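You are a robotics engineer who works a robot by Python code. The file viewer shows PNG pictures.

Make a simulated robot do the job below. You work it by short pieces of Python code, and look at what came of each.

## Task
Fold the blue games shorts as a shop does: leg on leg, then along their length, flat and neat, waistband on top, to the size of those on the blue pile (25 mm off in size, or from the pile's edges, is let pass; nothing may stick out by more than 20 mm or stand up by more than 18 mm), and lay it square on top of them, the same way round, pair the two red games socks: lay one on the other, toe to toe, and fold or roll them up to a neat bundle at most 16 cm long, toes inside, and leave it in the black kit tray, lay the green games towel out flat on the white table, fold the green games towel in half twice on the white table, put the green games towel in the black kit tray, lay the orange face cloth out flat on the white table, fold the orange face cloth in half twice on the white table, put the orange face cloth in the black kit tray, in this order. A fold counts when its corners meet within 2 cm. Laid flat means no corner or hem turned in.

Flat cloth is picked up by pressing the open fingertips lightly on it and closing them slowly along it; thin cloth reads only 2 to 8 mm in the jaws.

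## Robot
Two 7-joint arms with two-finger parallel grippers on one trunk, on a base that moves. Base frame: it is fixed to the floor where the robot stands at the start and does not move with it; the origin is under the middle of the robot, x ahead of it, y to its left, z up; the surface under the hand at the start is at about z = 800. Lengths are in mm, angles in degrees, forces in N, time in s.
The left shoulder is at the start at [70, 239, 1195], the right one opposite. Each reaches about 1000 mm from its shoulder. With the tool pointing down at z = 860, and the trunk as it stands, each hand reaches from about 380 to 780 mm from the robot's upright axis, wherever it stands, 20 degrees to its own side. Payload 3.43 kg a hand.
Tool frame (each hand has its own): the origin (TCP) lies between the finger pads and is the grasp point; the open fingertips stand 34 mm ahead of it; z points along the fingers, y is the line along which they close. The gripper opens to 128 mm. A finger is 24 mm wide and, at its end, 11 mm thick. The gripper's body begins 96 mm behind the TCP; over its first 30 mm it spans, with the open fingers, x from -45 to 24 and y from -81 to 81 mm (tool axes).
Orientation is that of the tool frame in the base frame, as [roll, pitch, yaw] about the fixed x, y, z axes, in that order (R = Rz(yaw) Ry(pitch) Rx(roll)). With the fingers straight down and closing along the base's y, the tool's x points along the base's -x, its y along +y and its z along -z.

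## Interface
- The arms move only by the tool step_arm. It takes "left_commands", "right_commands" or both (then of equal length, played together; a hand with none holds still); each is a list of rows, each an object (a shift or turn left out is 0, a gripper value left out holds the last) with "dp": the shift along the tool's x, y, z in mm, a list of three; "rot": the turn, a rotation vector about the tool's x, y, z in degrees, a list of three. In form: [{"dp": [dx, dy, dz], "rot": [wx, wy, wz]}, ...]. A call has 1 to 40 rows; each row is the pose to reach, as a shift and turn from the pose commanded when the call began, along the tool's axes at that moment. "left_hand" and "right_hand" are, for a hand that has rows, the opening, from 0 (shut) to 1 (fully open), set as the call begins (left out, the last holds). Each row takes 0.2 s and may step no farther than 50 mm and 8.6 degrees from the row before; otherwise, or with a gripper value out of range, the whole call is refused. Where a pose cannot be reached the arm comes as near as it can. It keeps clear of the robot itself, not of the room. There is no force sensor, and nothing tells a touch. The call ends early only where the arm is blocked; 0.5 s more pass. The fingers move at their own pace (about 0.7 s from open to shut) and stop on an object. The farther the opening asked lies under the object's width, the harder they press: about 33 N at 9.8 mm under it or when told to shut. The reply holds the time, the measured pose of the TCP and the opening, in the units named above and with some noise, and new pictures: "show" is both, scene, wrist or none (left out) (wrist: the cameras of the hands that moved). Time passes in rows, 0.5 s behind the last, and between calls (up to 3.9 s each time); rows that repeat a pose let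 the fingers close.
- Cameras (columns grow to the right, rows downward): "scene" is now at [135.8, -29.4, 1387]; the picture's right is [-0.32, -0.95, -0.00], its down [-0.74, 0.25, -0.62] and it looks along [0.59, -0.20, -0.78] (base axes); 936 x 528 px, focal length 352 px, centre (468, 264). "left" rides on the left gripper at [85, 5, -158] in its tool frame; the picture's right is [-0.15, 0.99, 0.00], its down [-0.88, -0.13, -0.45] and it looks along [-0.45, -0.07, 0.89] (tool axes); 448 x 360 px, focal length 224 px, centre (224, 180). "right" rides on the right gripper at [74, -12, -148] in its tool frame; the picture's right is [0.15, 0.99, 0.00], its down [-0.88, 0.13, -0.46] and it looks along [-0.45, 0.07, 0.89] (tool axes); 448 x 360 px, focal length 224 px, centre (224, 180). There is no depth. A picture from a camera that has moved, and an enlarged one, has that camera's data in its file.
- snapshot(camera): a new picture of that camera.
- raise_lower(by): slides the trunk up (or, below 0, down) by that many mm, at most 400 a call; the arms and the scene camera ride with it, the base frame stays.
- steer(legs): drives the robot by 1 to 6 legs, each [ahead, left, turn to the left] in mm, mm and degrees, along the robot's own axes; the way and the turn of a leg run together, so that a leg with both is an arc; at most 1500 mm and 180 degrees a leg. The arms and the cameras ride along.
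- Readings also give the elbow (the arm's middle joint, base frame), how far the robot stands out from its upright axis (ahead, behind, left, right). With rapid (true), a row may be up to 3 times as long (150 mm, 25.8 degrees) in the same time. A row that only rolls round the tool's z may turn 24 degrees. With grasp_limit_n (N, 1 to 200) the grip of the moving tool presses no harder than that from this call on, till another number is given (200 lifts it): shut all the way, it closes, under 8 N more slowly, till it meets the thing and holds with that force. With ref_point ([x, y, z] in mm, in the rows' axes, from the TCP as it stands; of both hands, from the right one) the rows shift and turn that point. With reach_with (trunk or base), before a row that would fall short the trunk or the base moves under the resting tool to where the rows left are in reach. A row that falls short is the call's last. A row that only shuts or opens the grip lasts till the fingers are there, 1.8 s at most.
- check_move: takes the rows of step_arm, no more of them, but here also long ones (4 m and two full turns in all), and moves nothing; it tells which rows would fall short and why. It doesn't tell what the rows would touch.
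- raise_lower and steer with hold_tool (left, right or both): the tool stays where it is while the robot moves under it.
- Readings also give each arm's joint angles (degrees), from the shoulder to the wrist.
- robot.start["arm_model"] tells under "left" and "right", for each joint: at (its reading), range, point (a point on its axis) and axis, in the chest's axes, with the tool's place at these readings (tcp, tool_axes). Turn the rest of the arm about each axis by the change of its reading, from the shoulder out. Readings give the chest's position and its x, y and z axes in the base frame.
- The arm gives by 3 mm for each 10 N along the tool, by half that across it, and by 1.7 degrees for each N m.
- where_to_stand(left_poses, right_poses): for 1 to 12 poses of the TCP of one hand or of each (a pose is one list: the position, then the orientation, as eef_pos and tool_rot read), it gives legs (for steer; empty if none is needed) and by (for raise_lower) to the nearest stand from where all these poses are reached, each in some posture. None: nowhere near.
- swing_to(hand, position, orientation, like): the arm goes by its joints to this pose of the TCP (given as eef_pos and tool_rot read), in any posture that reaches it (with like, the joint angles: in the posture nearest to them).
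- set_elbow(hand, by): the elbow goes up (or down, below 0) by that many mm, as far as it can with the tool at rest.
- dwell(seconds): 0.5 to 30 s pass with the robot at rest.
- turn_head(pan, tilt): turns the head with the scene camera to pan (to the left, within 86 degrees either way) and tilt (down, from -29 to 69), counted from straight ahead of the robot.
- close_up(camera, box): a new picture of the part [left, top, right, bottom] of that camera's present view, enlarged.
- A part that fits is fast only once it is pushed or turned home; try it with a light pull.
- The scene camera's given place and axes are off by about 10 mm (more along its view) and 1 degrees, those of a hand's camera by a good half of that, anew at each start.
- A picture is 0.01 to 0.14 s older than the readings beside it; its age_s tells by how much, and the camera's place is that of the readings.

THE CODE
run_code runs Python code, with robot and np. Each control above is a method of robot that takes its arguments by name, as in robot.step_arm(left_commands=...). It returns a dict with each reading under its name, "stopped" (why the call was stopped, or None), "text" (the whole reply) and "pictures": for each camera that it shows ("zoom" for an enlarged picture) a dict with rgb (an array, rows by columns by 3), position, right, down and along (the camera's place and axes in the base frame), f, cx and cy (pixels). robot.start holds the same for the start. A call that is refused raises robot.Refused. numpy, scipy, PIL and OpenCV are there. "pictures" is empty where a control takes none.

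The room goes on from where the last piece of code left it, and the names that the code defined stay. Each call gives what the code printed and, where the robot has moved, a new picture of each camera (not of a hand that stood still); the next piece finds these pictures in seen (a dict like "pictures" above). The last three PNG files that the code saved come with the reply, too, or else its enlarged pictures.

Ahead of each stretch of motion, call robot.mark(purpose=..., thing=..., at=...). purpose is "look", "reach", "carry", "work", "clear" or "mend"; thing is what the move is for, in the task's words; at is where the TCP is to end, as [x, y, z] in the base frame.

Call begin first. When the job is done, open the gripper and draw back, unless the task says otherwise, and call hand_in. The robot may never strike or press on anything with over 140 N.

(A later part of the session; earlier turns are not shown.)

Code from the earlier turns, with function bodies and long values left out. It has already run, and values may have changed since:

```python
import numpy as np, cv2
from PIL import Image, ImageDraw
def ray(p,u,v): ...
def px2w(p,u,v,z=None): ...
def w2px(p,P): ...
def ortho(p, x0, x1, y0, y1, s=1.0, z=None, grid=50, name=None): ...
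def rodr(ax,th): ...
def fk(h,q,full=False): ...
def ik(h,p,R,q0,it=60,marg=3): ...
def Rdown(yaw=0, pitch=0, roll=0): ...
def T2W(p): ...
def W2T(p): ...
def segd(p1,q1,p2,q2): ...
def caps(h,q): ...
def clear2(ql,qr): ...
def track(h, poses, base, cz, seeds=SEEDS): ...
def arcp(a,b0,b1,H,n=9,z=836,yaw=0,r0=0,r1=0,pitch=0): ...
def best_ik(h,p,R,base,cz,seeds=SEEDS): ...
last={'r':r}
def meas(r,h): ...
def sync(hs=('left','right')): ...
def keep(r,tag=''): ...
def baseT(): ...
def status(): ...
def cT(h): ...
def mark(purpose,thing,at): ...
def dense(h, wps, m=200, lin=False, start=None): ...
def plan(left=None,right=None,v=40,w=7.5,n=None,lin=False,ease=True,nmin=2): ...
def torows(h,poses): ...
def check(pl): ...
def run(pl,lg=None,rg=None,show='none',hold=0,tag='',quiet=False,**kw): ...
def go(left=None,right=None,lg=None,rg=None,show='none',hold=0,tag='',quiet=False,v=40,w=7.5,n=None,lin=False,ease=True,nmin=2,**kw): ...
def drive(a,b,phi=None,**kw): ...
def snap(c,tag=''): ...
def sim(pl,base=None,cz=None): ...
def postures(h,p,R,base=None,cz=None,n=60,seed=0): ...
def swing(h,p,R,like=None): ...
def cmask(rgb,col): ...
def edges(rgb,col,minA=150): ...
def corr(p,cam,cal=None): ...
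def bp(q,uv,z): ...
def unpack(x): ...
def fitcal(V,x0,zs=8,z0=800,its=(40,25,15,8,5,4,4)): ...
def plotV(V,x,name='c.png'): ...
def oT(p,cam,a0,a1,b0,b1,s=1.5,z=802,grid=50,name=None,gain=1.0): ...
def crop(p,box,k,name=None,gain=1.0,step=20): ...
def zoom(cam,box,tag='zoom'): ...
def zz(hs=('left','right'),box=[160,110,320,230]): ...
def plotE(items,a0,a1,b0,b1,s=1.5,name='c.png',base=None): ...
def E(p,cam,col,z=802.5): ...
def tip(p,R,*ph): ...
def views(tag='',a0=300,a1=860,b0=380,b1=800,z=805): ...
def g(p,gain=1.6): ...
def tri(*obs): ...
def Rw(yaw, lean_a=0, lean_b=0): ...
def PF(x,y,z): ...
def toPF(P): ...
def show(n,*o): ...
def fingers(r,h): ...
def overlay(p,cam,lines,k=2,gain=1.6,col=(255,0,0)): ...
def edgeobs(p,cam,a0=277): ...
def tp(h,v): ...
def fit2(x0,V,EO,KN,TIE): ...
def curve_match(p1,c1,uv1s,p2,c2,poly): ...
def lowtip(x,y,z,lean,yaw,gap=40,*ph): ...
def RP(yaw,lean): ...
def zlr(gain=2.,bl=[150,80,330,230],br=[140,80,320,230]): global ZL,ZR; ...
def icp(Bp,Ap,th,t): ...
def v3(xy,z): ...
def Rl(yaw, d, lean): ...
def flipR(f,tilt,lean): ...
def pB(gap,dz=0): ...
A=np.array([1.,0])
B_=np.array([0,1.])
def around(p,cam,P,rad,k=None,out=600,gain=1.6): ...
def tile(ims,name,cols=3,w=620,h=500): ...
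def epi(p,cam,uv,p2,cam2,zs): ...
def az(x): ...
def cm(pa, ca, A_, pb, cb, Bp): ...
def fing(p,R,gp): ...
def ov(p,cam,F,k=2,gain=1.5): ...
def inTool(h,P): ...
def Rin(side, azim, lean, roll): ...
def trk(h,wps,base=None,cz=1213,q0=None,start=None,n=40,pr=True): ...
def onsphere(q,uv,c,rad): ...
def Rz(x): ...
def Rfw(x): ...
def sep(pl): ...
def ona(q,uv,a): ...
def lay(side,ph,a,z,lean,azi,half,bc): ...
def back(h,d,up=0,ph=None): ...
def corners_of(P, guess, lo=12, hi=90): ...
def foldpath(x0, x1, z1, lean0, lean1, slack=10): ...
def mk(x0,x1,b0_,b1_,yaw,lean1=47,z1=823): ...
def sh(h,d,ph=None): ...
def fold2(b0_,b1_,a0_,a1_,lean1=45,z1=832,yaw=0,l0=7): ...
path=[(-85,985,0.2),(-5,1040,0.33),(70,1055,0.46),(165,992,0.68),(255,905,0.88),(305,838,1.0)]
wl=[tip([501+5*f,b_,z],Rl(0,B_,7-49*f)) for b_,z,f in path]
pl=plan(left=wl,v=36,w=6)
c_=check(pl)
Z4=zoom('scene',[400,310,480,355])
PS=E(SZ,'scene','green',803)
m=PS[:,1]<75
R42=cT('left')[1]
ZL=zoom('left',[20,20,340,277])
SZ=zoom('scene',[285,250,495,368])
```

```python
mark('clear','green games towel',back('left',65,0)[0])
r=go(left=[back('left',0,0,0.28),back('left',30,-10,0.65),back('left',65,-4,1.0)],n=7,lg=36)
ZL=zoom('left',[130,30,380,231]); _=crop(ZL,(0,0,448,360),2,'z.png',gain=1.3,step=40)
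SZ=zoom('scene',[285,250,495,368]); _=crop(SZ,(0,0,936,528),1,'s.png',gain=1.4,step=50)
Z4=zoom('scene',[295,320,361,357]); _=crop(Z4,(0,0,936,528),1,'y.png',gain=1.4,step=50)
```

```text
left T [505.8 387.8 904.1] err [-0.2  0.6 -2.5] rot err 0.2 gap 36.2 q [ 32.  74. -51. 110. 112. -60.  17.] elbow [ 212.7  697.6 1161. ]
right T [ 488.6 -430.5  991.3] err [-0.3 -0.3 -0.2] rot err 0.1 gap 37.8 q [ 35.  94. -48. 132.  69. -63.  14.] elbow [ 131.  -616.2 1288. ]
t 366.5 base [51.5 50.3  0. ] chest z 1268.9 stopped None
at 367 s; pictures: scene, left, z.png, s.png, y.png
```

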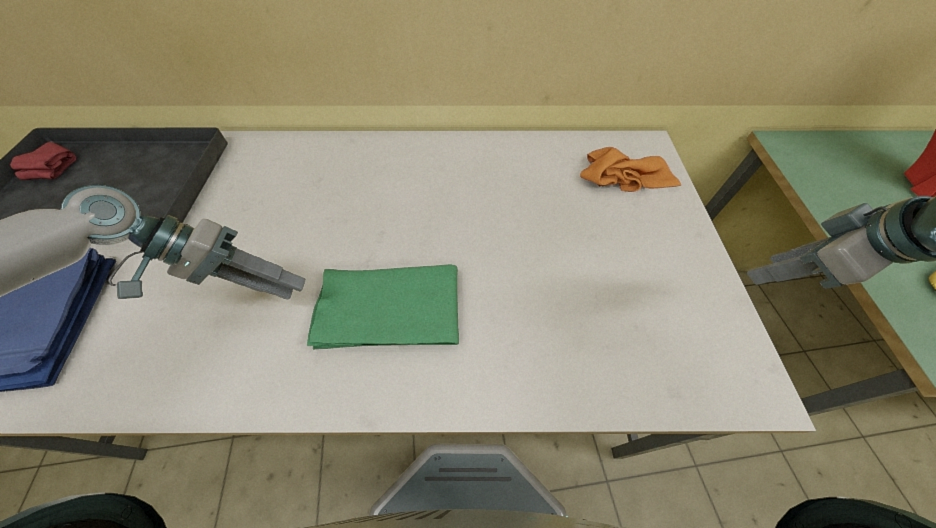

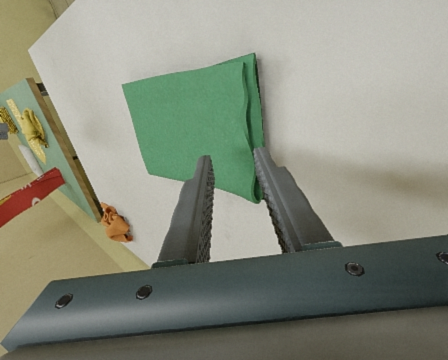

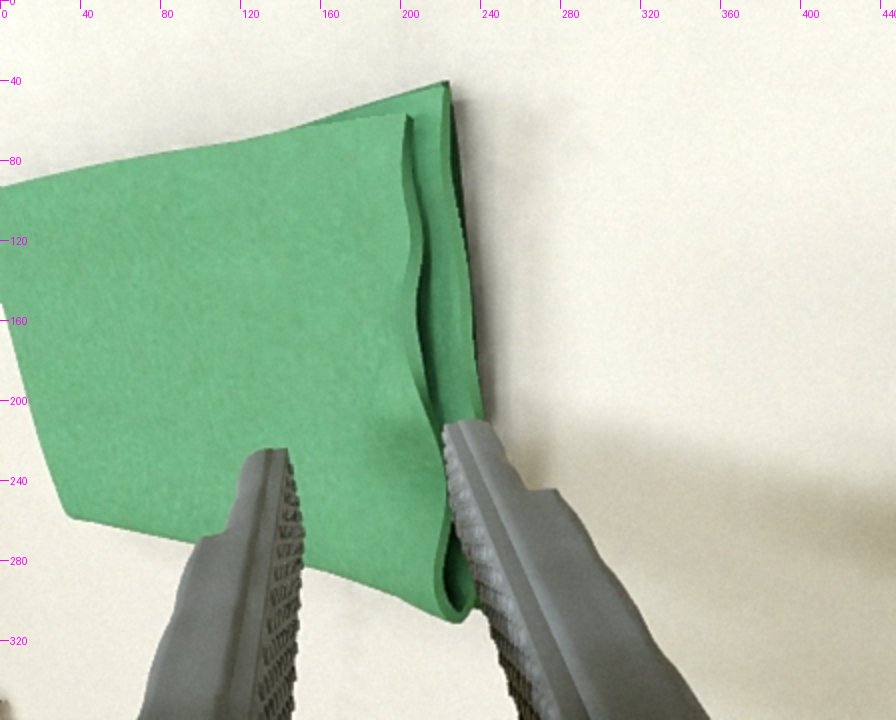

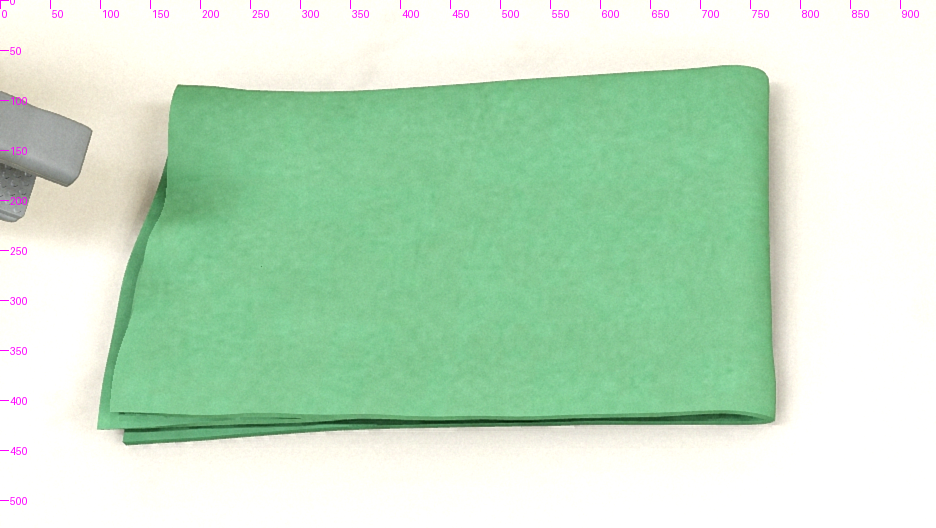

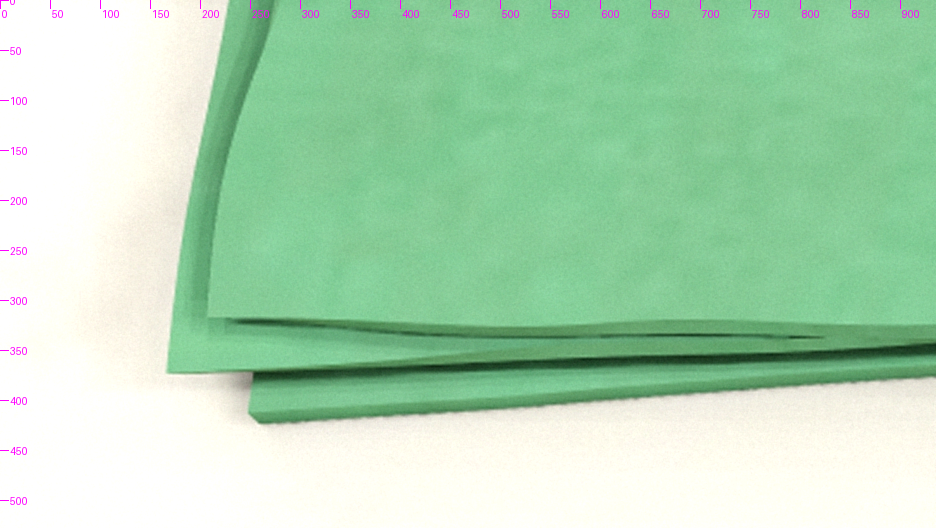

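```python
ZL2=zoom('left',[215,35,290,95]); _=crop(ZL2,(0,0,448,360),2,'z.png',gain=1.5,step=40)
NR,e1=tri((Z4,'scene',(208,318)),(ZL,'left',(204,58))); FR,e2=tri((Z4,'scene',(168,373)),(ZL,'left',(222,42)))
NL=bp(corr(Z4,'scene'),np.array([254,417.]),802); FL=np.array([429.7,338.9,808])
print('top',NR,e1,'third',FR,e2,'second',FL,'bottom',NL)
import itertools
Cs=dict(NR=NR,FR=FR,FL=FL,NL=NL)
for a_,b_ in itertools.combinations(Cs,2): print(a_,b_,np.linalg.norm((Cs[a_]-Cs[b_])[:2]).round(1),np.linalg.norm(Cs[a_]-Cs[b_]).round(1))
print('far end of roll',tri((SZ,'scene',(177,86)),(ZL,'left',(228,309))))
```

```text
top [427.7 343.6 821.6] 0.04011454901055299 third [422.3 350.4 814.4] 0.6667654740607591 second [429.7 338.9 808. ] bottom [421.6 343.3 802. ]
NR FR 8.7 11.3
NR FL 5.1 14.5
NR NL 6.1 20.5
FR FL 13.7 15.1
FR NL 7.2 14.3
FL NL 9.2 11.0
far end of roll (array([581.3, 348.2, 829. ]), np.float64(1.2333132375542402))
at 367 s; pictures: z.png
```

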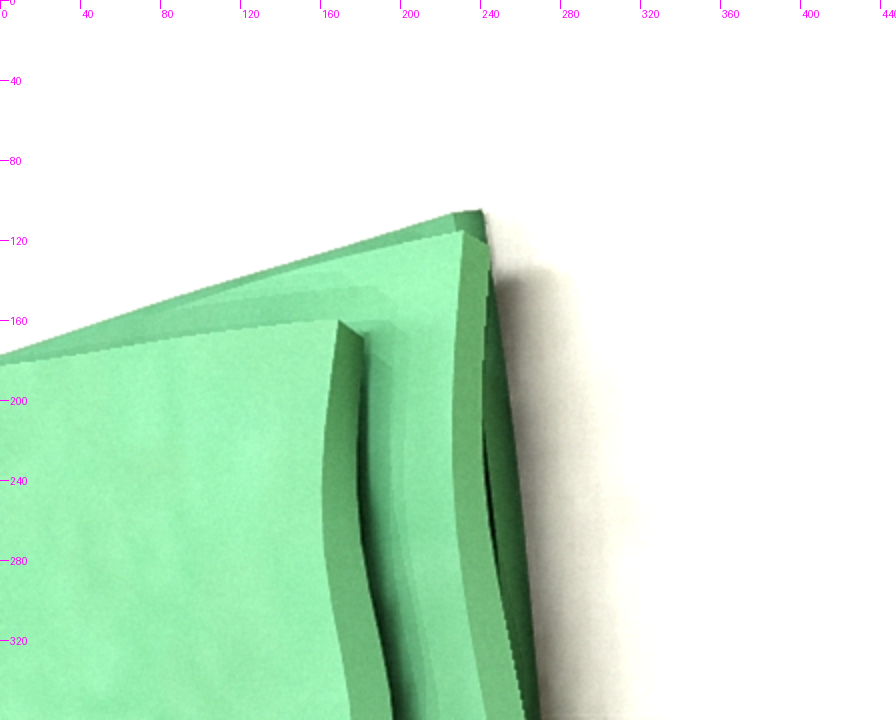

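```python
sync(('left',))
R0_=Rl(0,B_,0)
wl=[tip([465,335,868],Rl(0,B_,-18),0.45),tip([442,306,835],R0_,0.78),tip([442,306,810],R0_,1.0)]
pl=plan(left=wl,v=28,w=7.5); print(len(pl['left'])); c_=check(pl)
if 'every row' in c_['text']:
    mark('work','green games towel (pat the corners flat)',pl['left'][-1][0])
    r=run(pl,lg=46,hold=1)
    Rq=Rl(0,B_,13)
    wl=[tip([442,306,832],R0_,0.22),tip([470,230,870],Rl(0,B_,5),0.55),tip([512,86,850],Rq,1.0)]
    pl=plan(left=wl,v=36,w=7.5); c_=check(pl)
    mark('reach','green games towel (folded edge)',tip([512,86,808],Rq)[0])
    r=run(pl)
    ZL=zoom('left',[150,20,448,259]); _=crop(ZL,(0,0,448,360),2,'z.png',gain=1.3,step=40)
    Z4=zoom('scene',[295,320,361,357]); _=crop(Z4,(0,0,936,528),1,'y.png',gain=1.4,step=50)
```

```text
10
every row is in reach
left T [442.4 305.4 847.7] err [ 0.4 -0.6  3.7] rot err 0.3 gap 45.9 q [ 42.  54. -68. 134.  58. -94.  73.] elbow [ 315.   620.7 1075. ]
right T [ 488.4 -431.3  991. ] err [-0.5 -1.  -0.5] rot err 0.0 gap 37.8 q [ 35.  94. -48. 132.  69. -62.  14.] elbow [ 131.  -616.2 1289. ]
t 368.9 base [51.5 50.4  0. ] chest z 1269.6 stopped None
every row is in reach
left T [513.8  78.2 884.6] err [ 1.8 -0.1  1.5] rot err 0.5 gap 46.2 q [ 75.  14. -97. 110.  74. -98.  98.] elbow [ 527.7  363.1 1153. ]
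right T [ 488.6 -431.   991.1] err [-0.3 -0.7 -0.4] rot err 0.0 gap 37.8 q [ 35.  94. -48. 132.  69. -63.  15.] elbow [ 131.  -616.2 1289. ]
t 371.9 base [51.5 50.3  0. ] chest z 1268.7 stopped None
at 372 s; pictures: scene, left, z.png, y.png
```

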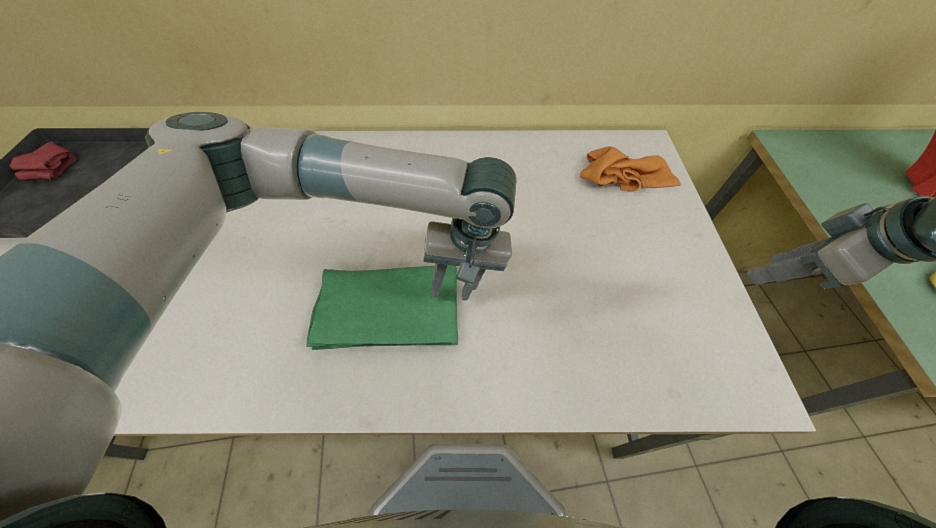

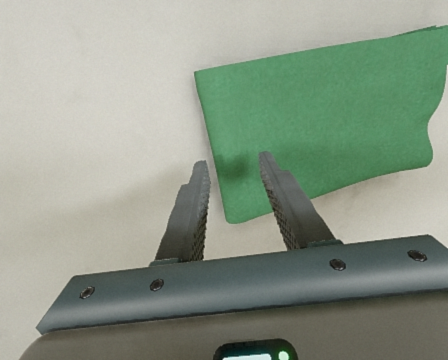

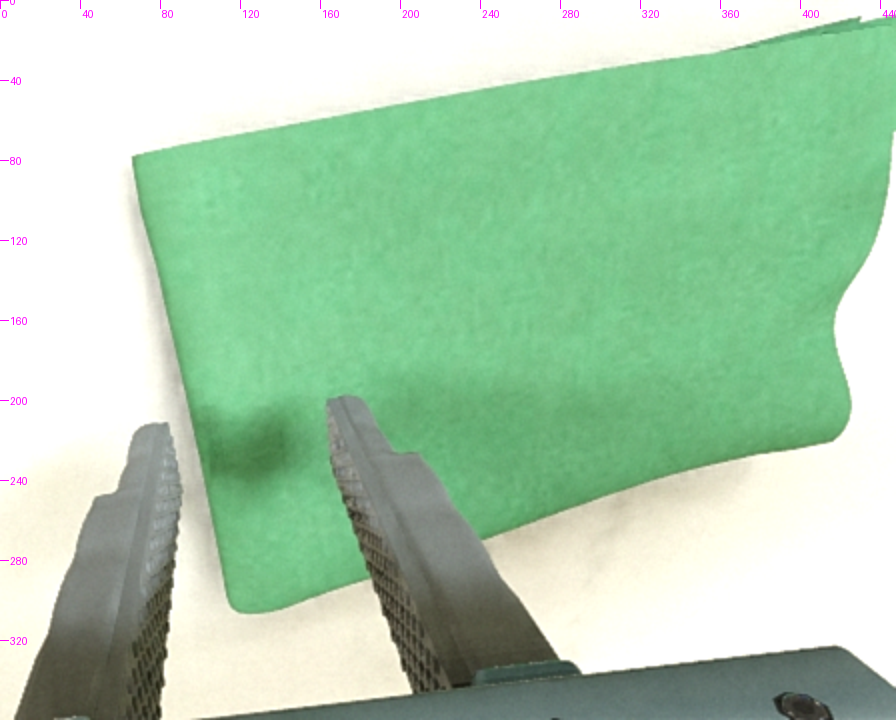

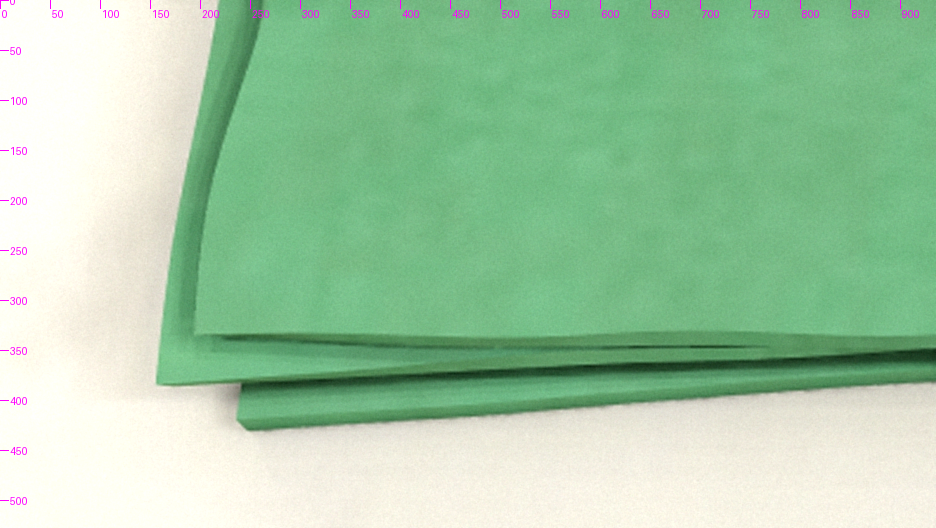

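```python
q=corr(ZL,'left'); Hh=bp(q,np.array([[67,79.],[85,155],[100,220],[113,290]]),810); print(Hh)
bh=np.interp(512,Hh[:,0],Hh[:,1]); print(bh)
sync(('left',))
l_=13; Rq=Rl(0,B_,l_); cs,sn=np.cos(np.radians(l_)),np.sin(np.radians(l_))
Bb,Bz=bh+35,811.0     # inner finger's edge
def pH(gap,dz=0): return tip([512,Bb-gap/2*cs,Bz-gap/2*sn+dz],Rq)
print(pH(46)[0]+34*Rq[:,2])
r=go(left=[pH(46,14),pH(46)],v=14)
n=9
r=run({'left':[pH(max(16,46-4*i-2),-1.5*min(1,i/7)) for i in range(1,n+1)]},lg=0,grasp_limit_n=7)
ZL=zoom('left',[140,50,340,211]); _=crop(ZL,(0,0,448,360),2,'z.png',gain=1.3,step=40)
Z4=zoom('scene',[400,280,520,348]); _=crop(Z4,(0,0,936,528),1,'s.png',gain=1.4,step=50)
```

```text
[[429.7  71.  810. ]
 [476.4  73.8 810. ]
 [524.6  76.4 810. ]
 [587.2  77.3 810. ]]
75.74530172927216
[512.   88.3 805.8]
left T [511.8  80.1 840.7] err [-0.2 -0.6  1.7] rot err 0.3 gap 46.2 q [  71.   14. -100.  108.   69.  -96.   97.] elbow [ 519.2  362.6 1127. ]
right T [ 488.5 -431.5  990.8] err [-0.5 -1.2 -0.7] rot err 0.0 gap 37.8 q [ 35.  94. -48. 132.  69. -63.  15.] elbow [ 131.  -616.2 1289. ]
t 373.4 base [51.5 50.3  0. ] chest z 1268.8 stopped None
left T [511.6  94.4 842.9] err [-0.4 -0.9  2.1] rot err 0.2 gap 20.5 q [  71.   16. -100.  110.   69.  -96.   97.] elbow [ 517.1  377.  1129. ]
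right T [ 488.4 -431.4  990.9] err [-0.5 -1.1 -0.6] rot err 0.0 gap 37.8 q [ 35.  94. -48. 132.  69. -63.  15.] elbow [ 131.  -616.2 1289. ]
t 375.8 base [51.5 50.3  0. ] chest z 1268.8 stopped None
at 376 s; pictures: scene, left, z.png, s.png
```

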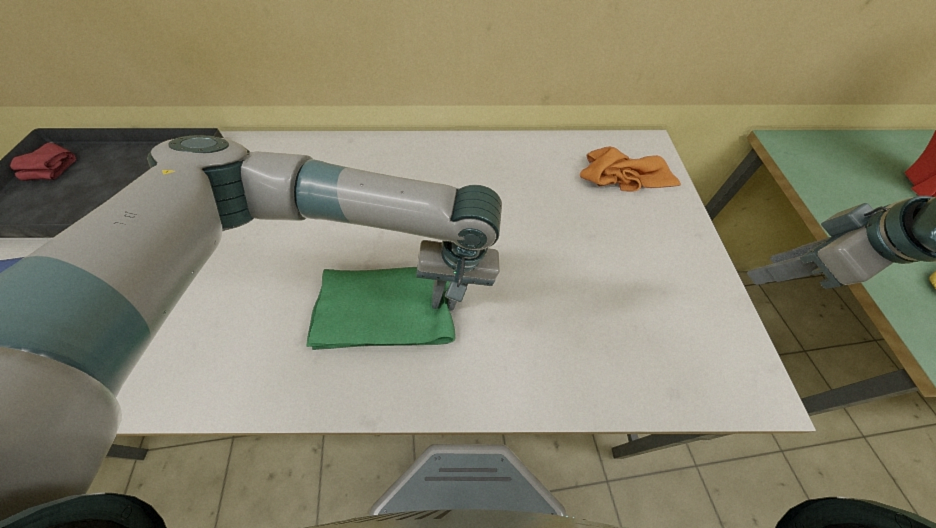

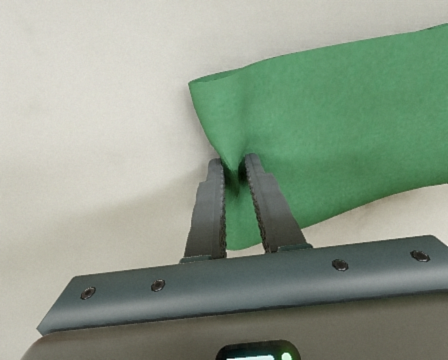

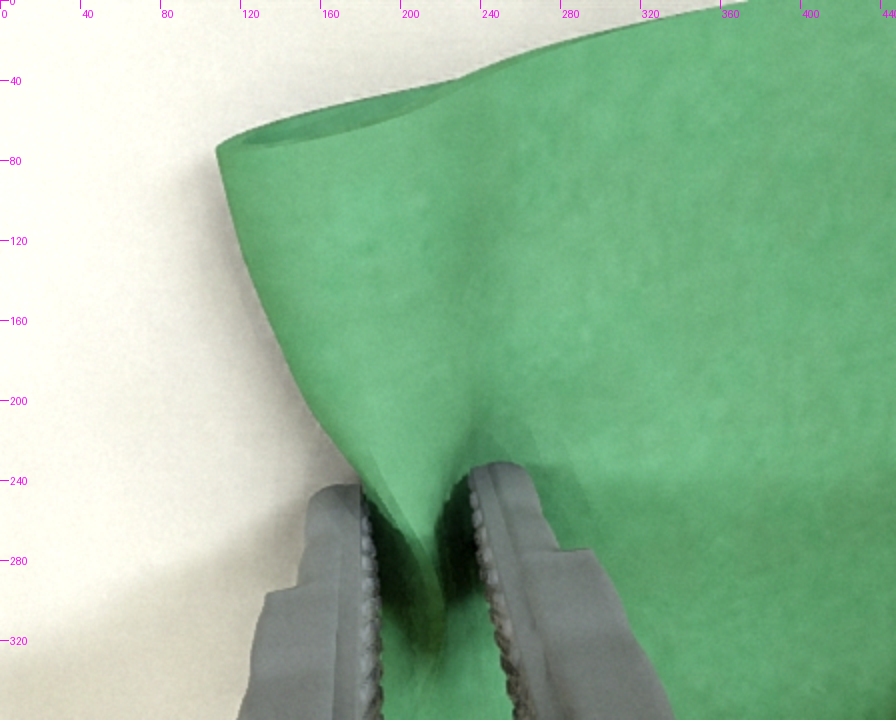

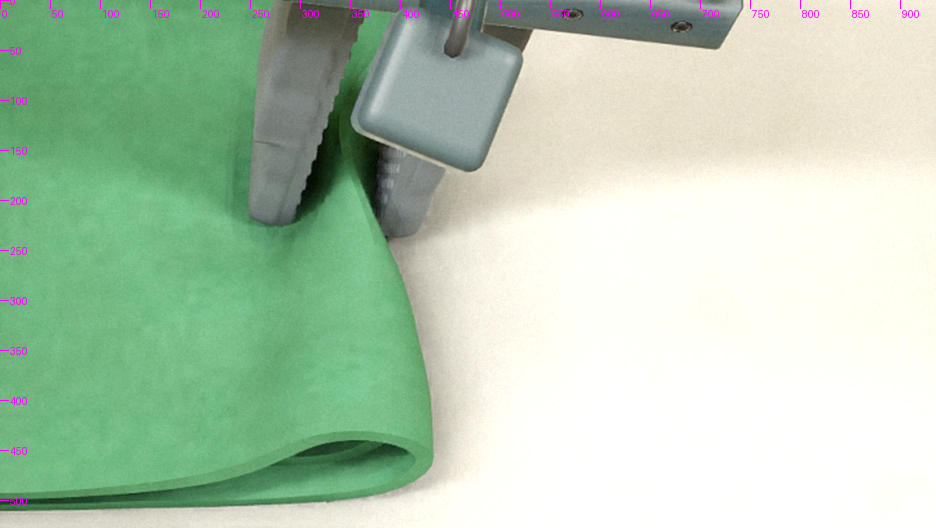

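```python
r=run({'left':[pH(15,-1.0)]*3},lg=0,grasp_limit_n=20)
wl=[tip([512,112,850],Rl(0,B_,8),0.14),tip([512,175,950],Rl(0,B_,5),0.34),tip([515,280,1050],Rl(-3,B_,2),0.56),tip([570,335,1120],Rl(-35,A,12),0.78),tip([660,345,1135],Rl(-75,A,24),1.0)]
pl=plan(left=wl,v=36,w=7); print(len(pl['left'])); sim(pl); c_=check(pl)
if 'every row' in c_['text'] and r['left_finger_gap']>10:
    mark('carry','green games towel',[735,825,860])
    r=run(pl)
    ZL=zoom('left',[120,20,400,245]); _=crop(ZL,(0,0,448,360),2,'z.png',gain=1.3,step=40)
```

```text
left T [511.5  93.7 843.8] err [-0.5 -2.1  2.4] rot err 0.4 gap 12.4 q [  71.   16. -100.  110.   69.  -96.   97.] elbow [ 517.5  376.1 1129. ]
right T [ 488.3 -431.6  990.9] err [-0.6 -1.4 -0.6] rot err 0.0 gap 37.8 q [ 35.  94. -48. 132.  69. -63.  15.] elbow [ 131.  -616.2 1289. ]
t 376.6 base [51.5 50.3  0. ] chest z 1268.8 stopped None
30
left ik err 0.4 q end [ 94.  56. -76. 119.  79. -93. -13.]
clear [337.3 196. ]
every row is in reach
left T [ 646.8  344.9 1166.2] err [ 0.6 -0.1  0.1] rot err 0.2 gap 9.2 q [ 94.  56. -75. 120.  79. -93. -12.] elbow [ 384.3  629.8 1295. ]
right T [ 488.6 -430.8  991.1] err [-0.3 -0.6 -0.4] rot err 0.0 gap 37.8 q [ 35.  94. -48. 132.  69. -62.  15.] elbow [ 131.  -616.2 1290. ]
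t 383.1 base [51.5 50.3  0. ] chest z 1270.2 stopped None
at 383 s; pictures: scene, left, z.png
```

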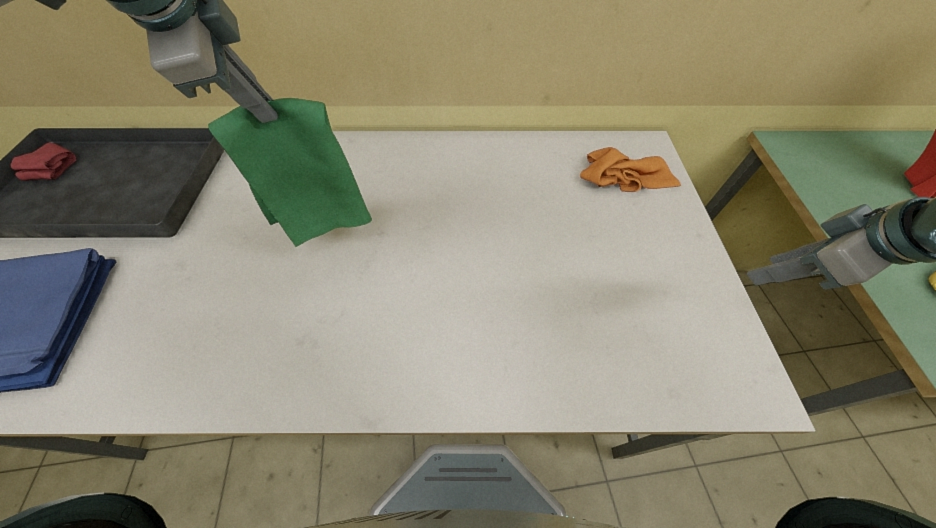

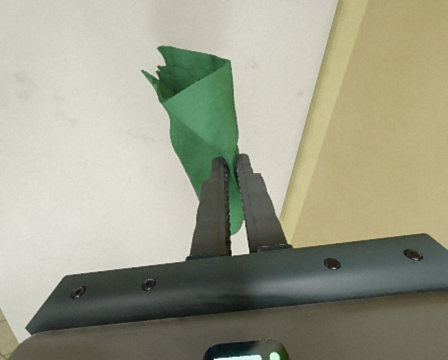

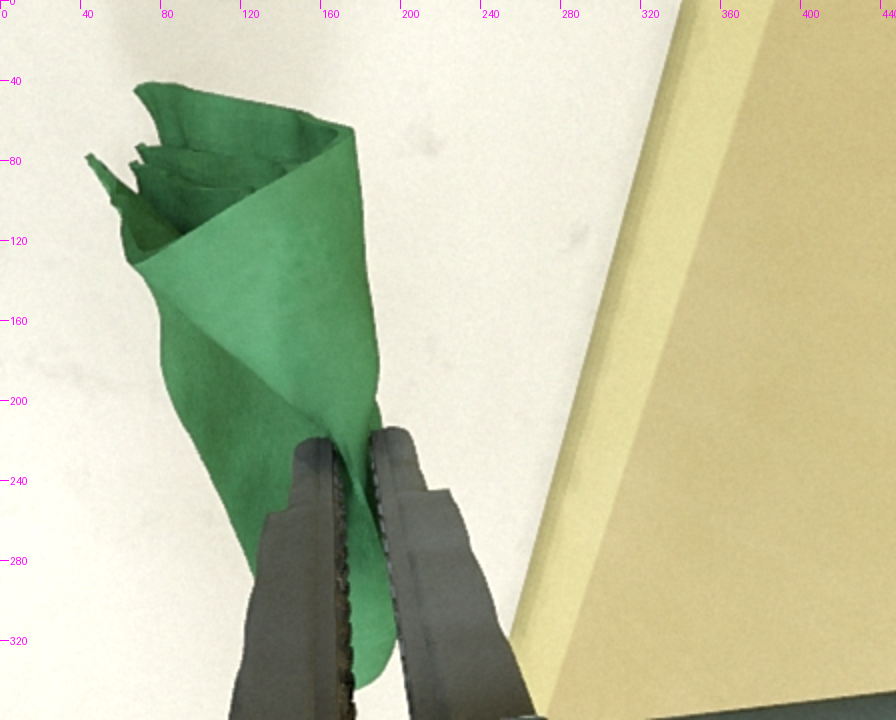

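```python
S=snap('scene'); ZL=zoom('left',[120,20,320,181]); _=crop(ZL,(0,0,448,360),2,'z.png',gain=1.6,step=40)
SZ=zoom('scene',[160,80,460,250]); _=crop(SZ,(0,0,936,528),1,'s.png',gain=1.7,step=50)
ZR=snap('right'); Image.fromarray(g(ZR,1.3)).save('y.png')
r=robot.dwell(seconds=0.5) if False else None
print(last['r']['left_finger_gap'])
```

```text
9.2
at 386 s; pictures: z.png, s.png, y.png
```

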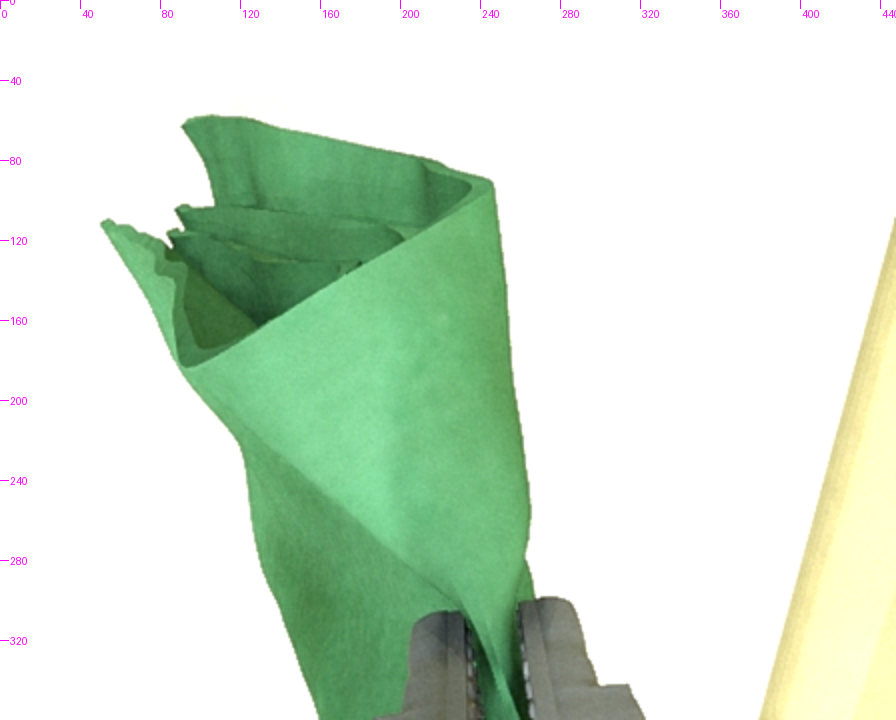

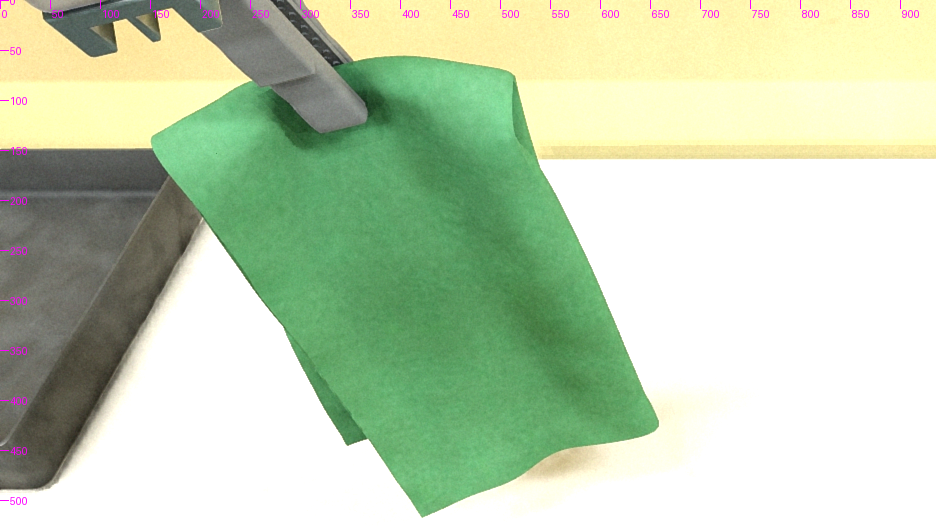

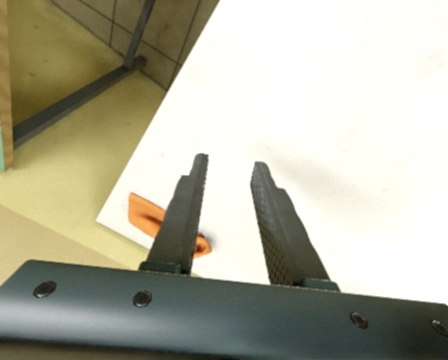

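```python
pl_,Rl_=cT('left'); TL=pl_+34*Rl_[:,2]; print(TL)
for nm,us,ul in [('near corner',(421,516),(52,110)),('far corner',(347,443),(91,62)),('near shoulder',(152,138),(92,182))]:
    P_,e_=tri((SZ,'scene',us),(ZL,'left',ul)); print(nm,P_.round(),round(e_,1),np.linalg.norm(P_-TL).round())
q=corr(ZL,'left')
for uv in [(90,104),(86,117)]:
    print(uv,[ (onsphere(q,uv,TL,rad).round().tolist(), w2px(corr(SZ,'scene'),onsphere(q,uv,TL,rad)).round().tolist()) for rad in (260,280,300)])
print('far shoulder',[onsphere(q,(245,90),TL,rad).round() for rad in (80,90,100)])
print('roll side bottom',[ (rad,onsphere(corr(SZ,'scene'),(658,425),TL,rad).round()) for rad in (250,260,270)])
```

```text
[ 660.  345. 1135.]
near corner [619. 408. 861.] 0.8 284.0
far corner [639. 441. 910.] 1.4 246.0
near shoulder [ 598.  399. 1155.] 5.3 85.0
(90, 104) [([642.0, 416.0, 885.0], [402.0, 466.0]), ([645.0, 415.0, 864.0], [417.0, 481.0]), ([649.0, 415.0, 843.0], [432.0, 496.0])]
(86, 117) [([639.0, 407.0, 883.0], [416.0, 471.0]), ([643.0, 406.0, 862.0], [432.0, 486.0]), ([646.0, 405.0, 841.0], [447.0, 501.0])]
code142:6: RuntimeWarning: invalid value encountered in sqrt
  o=q['position']-c; b=o@d; t=-b+np.sqrt(b*b-o@o+rad*rad); return q['position']+t*d
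far shoulder [array([nan, nan, nan]), array([ 657.,  432., 1111.]), array([ 668.,  433., 1087.])]
roll side bottom [(250, array([660., 247., 905.])), (260, array([671., 252., 893.])), (270, array([681., 256., 881.]))]
at 386 s; pictures: none, as the robot has not moved
```

```python
RT0=Rw(0,4,-8)
wl=[tip([720,370,1170],Rl(-38,A,10)),tip([775,400,1185],RT0)]
pl=plan(left=wl,v=30,w=6.5); print(len(pl['left'])); sim(pl); c_=check(pl)
if 'every row' in c_['text']:
    r=run(pl,quiet=True)
    S=snap('scene')
    r=drive(50,660,0)
```

```text
15
left ik err 0.4 q end [  98.   40.  -74.   66.   93. -105.   28.]
clear [338.9 369.5]
every row is in reach
left T [ 763.2 1038.9 1219.1] err [0. 0. 0.] rot err 0.0 gap 9.5 q [  98.   41.  -74.   67.   93. -105.   29.] elbow [ 447.4 1179.5 1327. ]
right T [491.7 200.3 990.7] err [0. 0. 0.] rot err 0.0 gap 37.8 q [ 35.  95. -48. 132.  70. -62.  14.] elbow [ 135.6   10.3 1289. ]
t 393.4 base [ 45.4 677.4   0.9] chest z 1268.1 stopped None
at 393 s; pictures: scene, right, left
```

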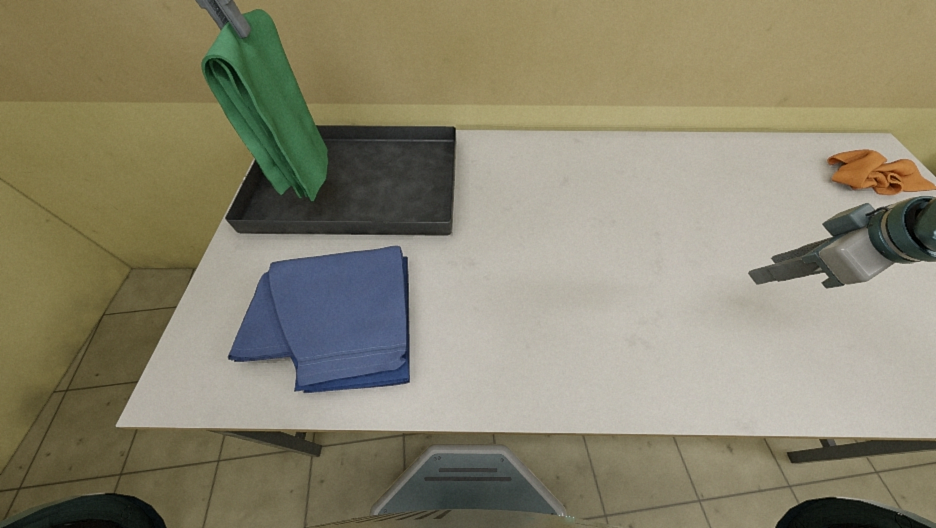

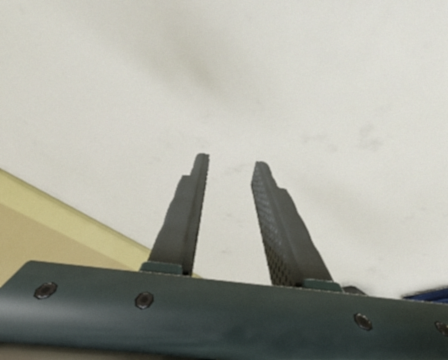

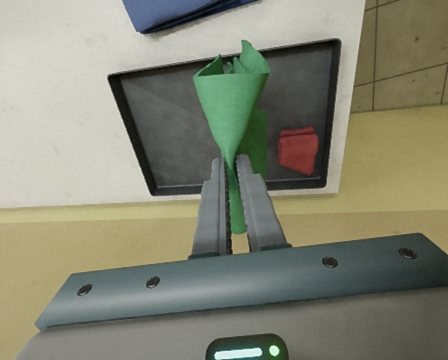

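```python
ZL=zoom('left',[175,20,295,116]); _=crop(ZL,(0,0,448,360),2,'z.png',gain=1.5,step=40)
SZ=zoom('scene',[180,0,440,146]); Z4=zoom('scene',[240,140,360,208])
Image.fromarray(np.hstack([crop(SZ,(0,0,936,528),1,gain=1.7,step=50),crop(Z4,(0,0,936,528),1,gain=1.9,step=50)])).save('s.png')
```

```text
at 397 s; pictures: z.png, s.png
```

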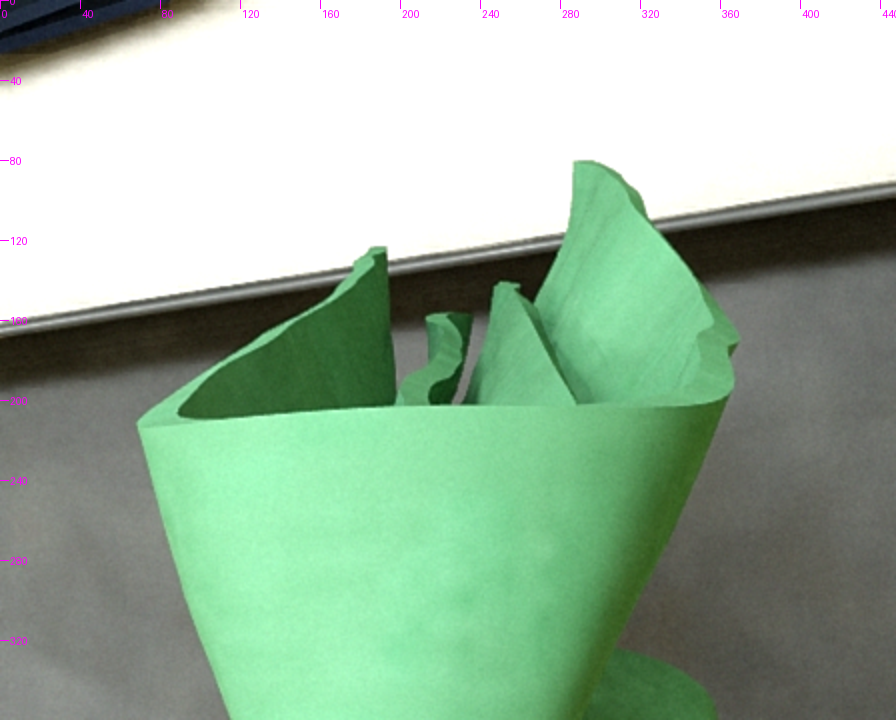

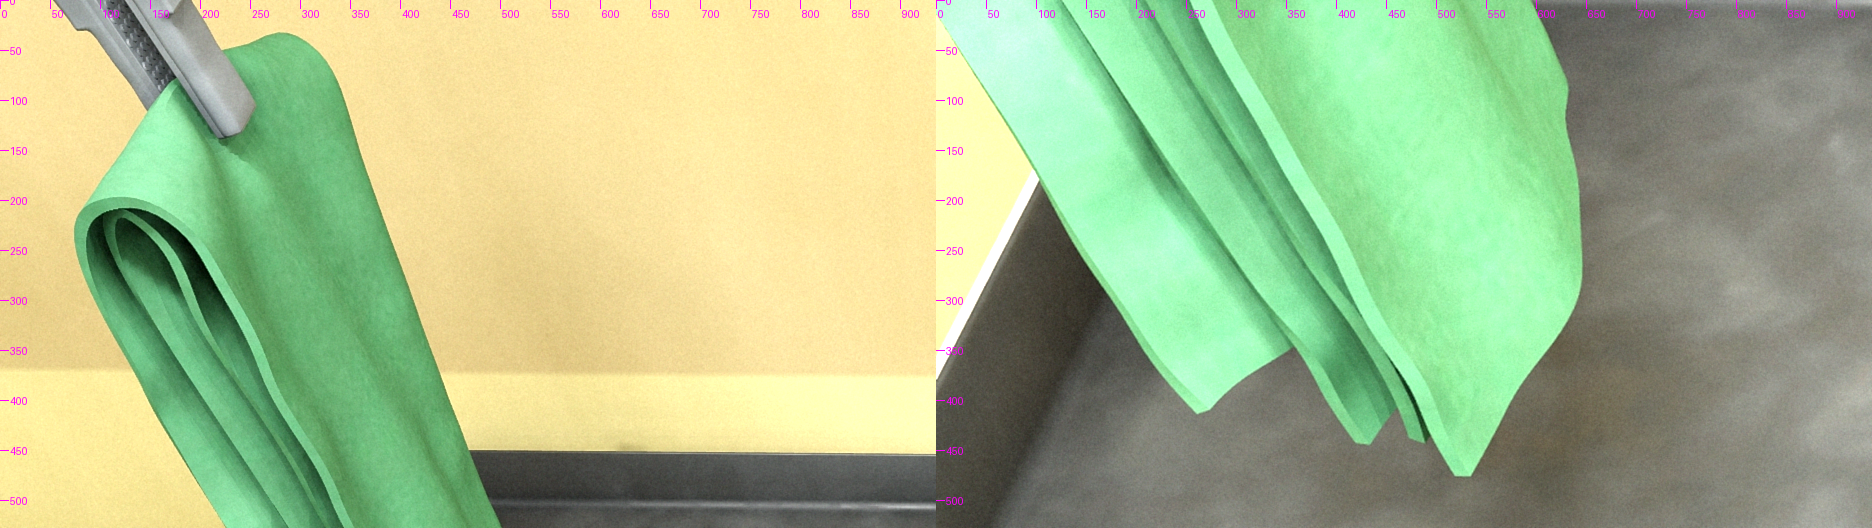

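```python
pl_,Rl_=cT('left'); TL=pl_+34*Rl_[:,2]; print(TL)
for nm,us,ul in [('top',(268,411),(290,81)),('third',(427,443),(253,142)),('second',(481,440),(222,158)),('bottom',(527,476),(188,124))]:
    P_,e_=tri((Z4,'scene',us),(ZL,'left',ul)); print(nm,P_.round(),round(e_,1),np.linalg.norm(P_-TL).round())
S=snap('scene'); q=corr(S,'scene'); print('tray',bp(q,np.array([[225,219.],[452,222],[456,127]]),848).round())
ZL2=snap('left'); print(bp(corr(ZL2,'left'),np.array([[108,75.],[340,39]]),848).round())
```

```text
[ 765.5 1034.3 1185.5]
top [ 667. 1059.  952.] 0.2 255.0
third [ 688. 1039.  919.] 0.2 278.0
second [ 692. 1025.  918.] 1.8 278.0
bottom [ 677. 1010.  919.] 0.2 282.0
tray [[ 687. 1222.  848.]
 [ 689.  723.  848.]
 [1023.  727.  848.]]
[[ 686.  731.  848.]
 [ 684. 1219.  848.]]
at 397 s; pictures: none, as the robot has not moved
```

```python
wl=[tip([801,1050,1110],Rw(0,5,-18)),tip([803,1040,1068],Rw(0,5,-20)),tip([803,985,1005],Rw(0,5,-18)),tip([803,920,945],Rw(0,4,-14))]
pl=plan(left=wl,v=26,w=6); print(len(pl['left'])); sim(pl); c_=check(pl)
if 'every row' in c_['text']:
    mark('carry','green games towel',tip([803,778,820],Rw(0,3,0))[0])
    r=run(pl)
    ZL=zoom('left',[160,30,400,223]); _=crop(ZL,(0,0,448,360),2,'z.png',gain=1.3,step=40)
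    Z4=zoom('scene',[270,110,450,212]); _=crop(Z4,(0,0,936,528),1,'s.png',gain=1.9,step=50)
```

```text
15
left ik err 0.5 q end [ 78.  32. -76.  65.  88. -82.  30.]
clear [338.9 380.7]
every row is in reach
left T [800.3 928.4 978.2] err [-0.4  0.2  0.3] rot err 0.2 gap 9.2 q [ 78.  34. -76.  68.  88. -82.  32.] elbow [ 475.5 1136.2 1199. ]
right T [491.6 200.9 990.9] err [-0.   0.5  0.2] rot err 0.0 gap 37.8 q [ 35.  95. -48. 132.  69. -62.  15.] elbow [ 135.6   10.3 1290. ]
t 400.0 base [ 45.4 677.5   0.9] chest z 1268.2 stopped None
at 400 s; pictures: scene, left, z.png, s.png
```

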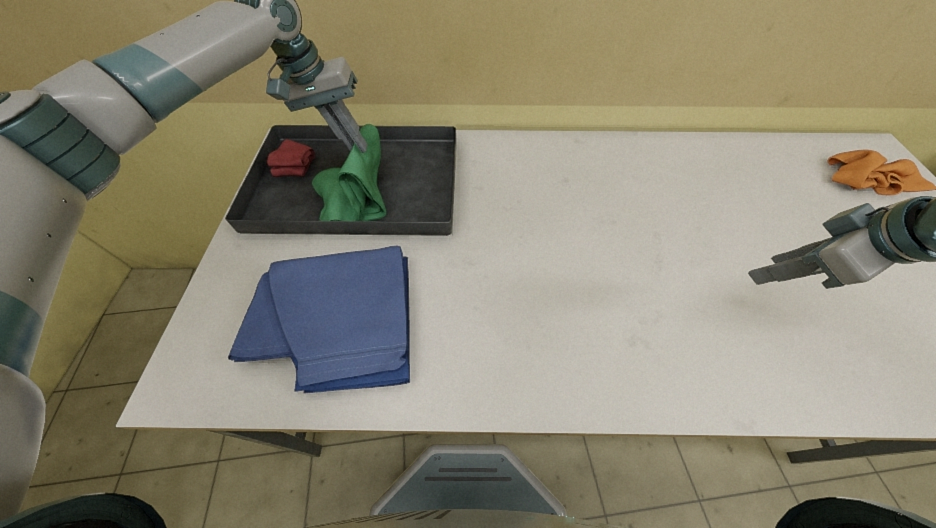

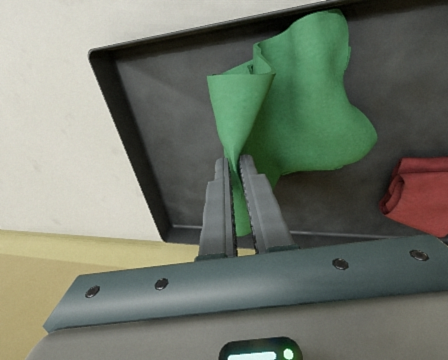

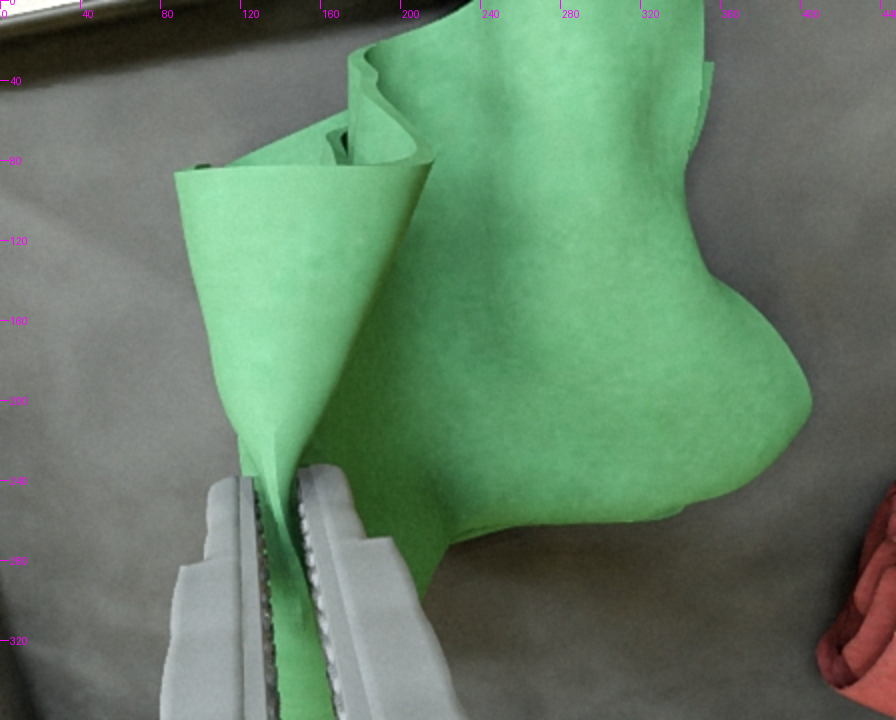

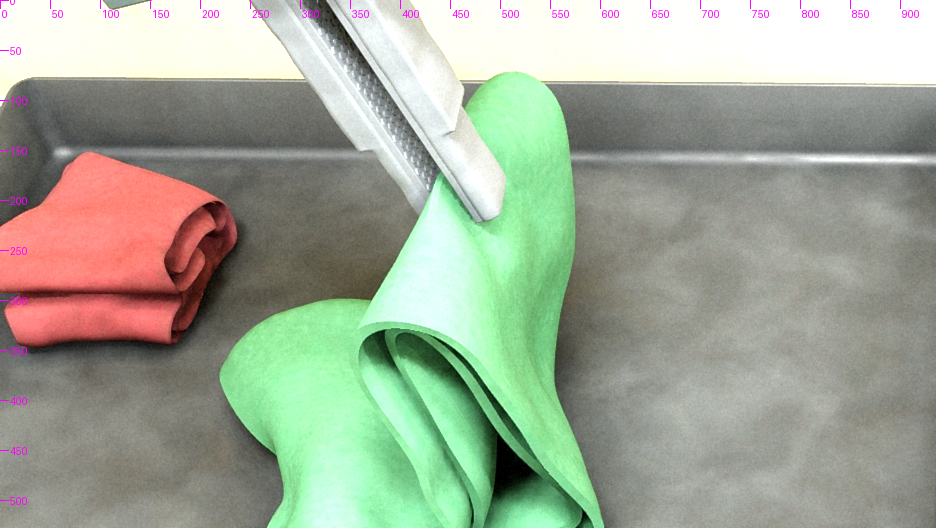

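```python
ZL=zoom('left',[200,0,400,161]); _=crop(ZL,(0,0,448,360),2,'z.png',gain=1.3,step=40)
Z4=zoom('scene',[295,155,415,228]); _=crop(Z4,(0,0,936,528),1,'s.png',gain=1.7,step=50)
ZL2=snap('left'); _=oT(ZL2,'left',660,960,820,1130,s=2.5,z=820,name='o.png',gain=1.3)
```

```text
at 400 s; pictures: z.png, s.png, o.png
```

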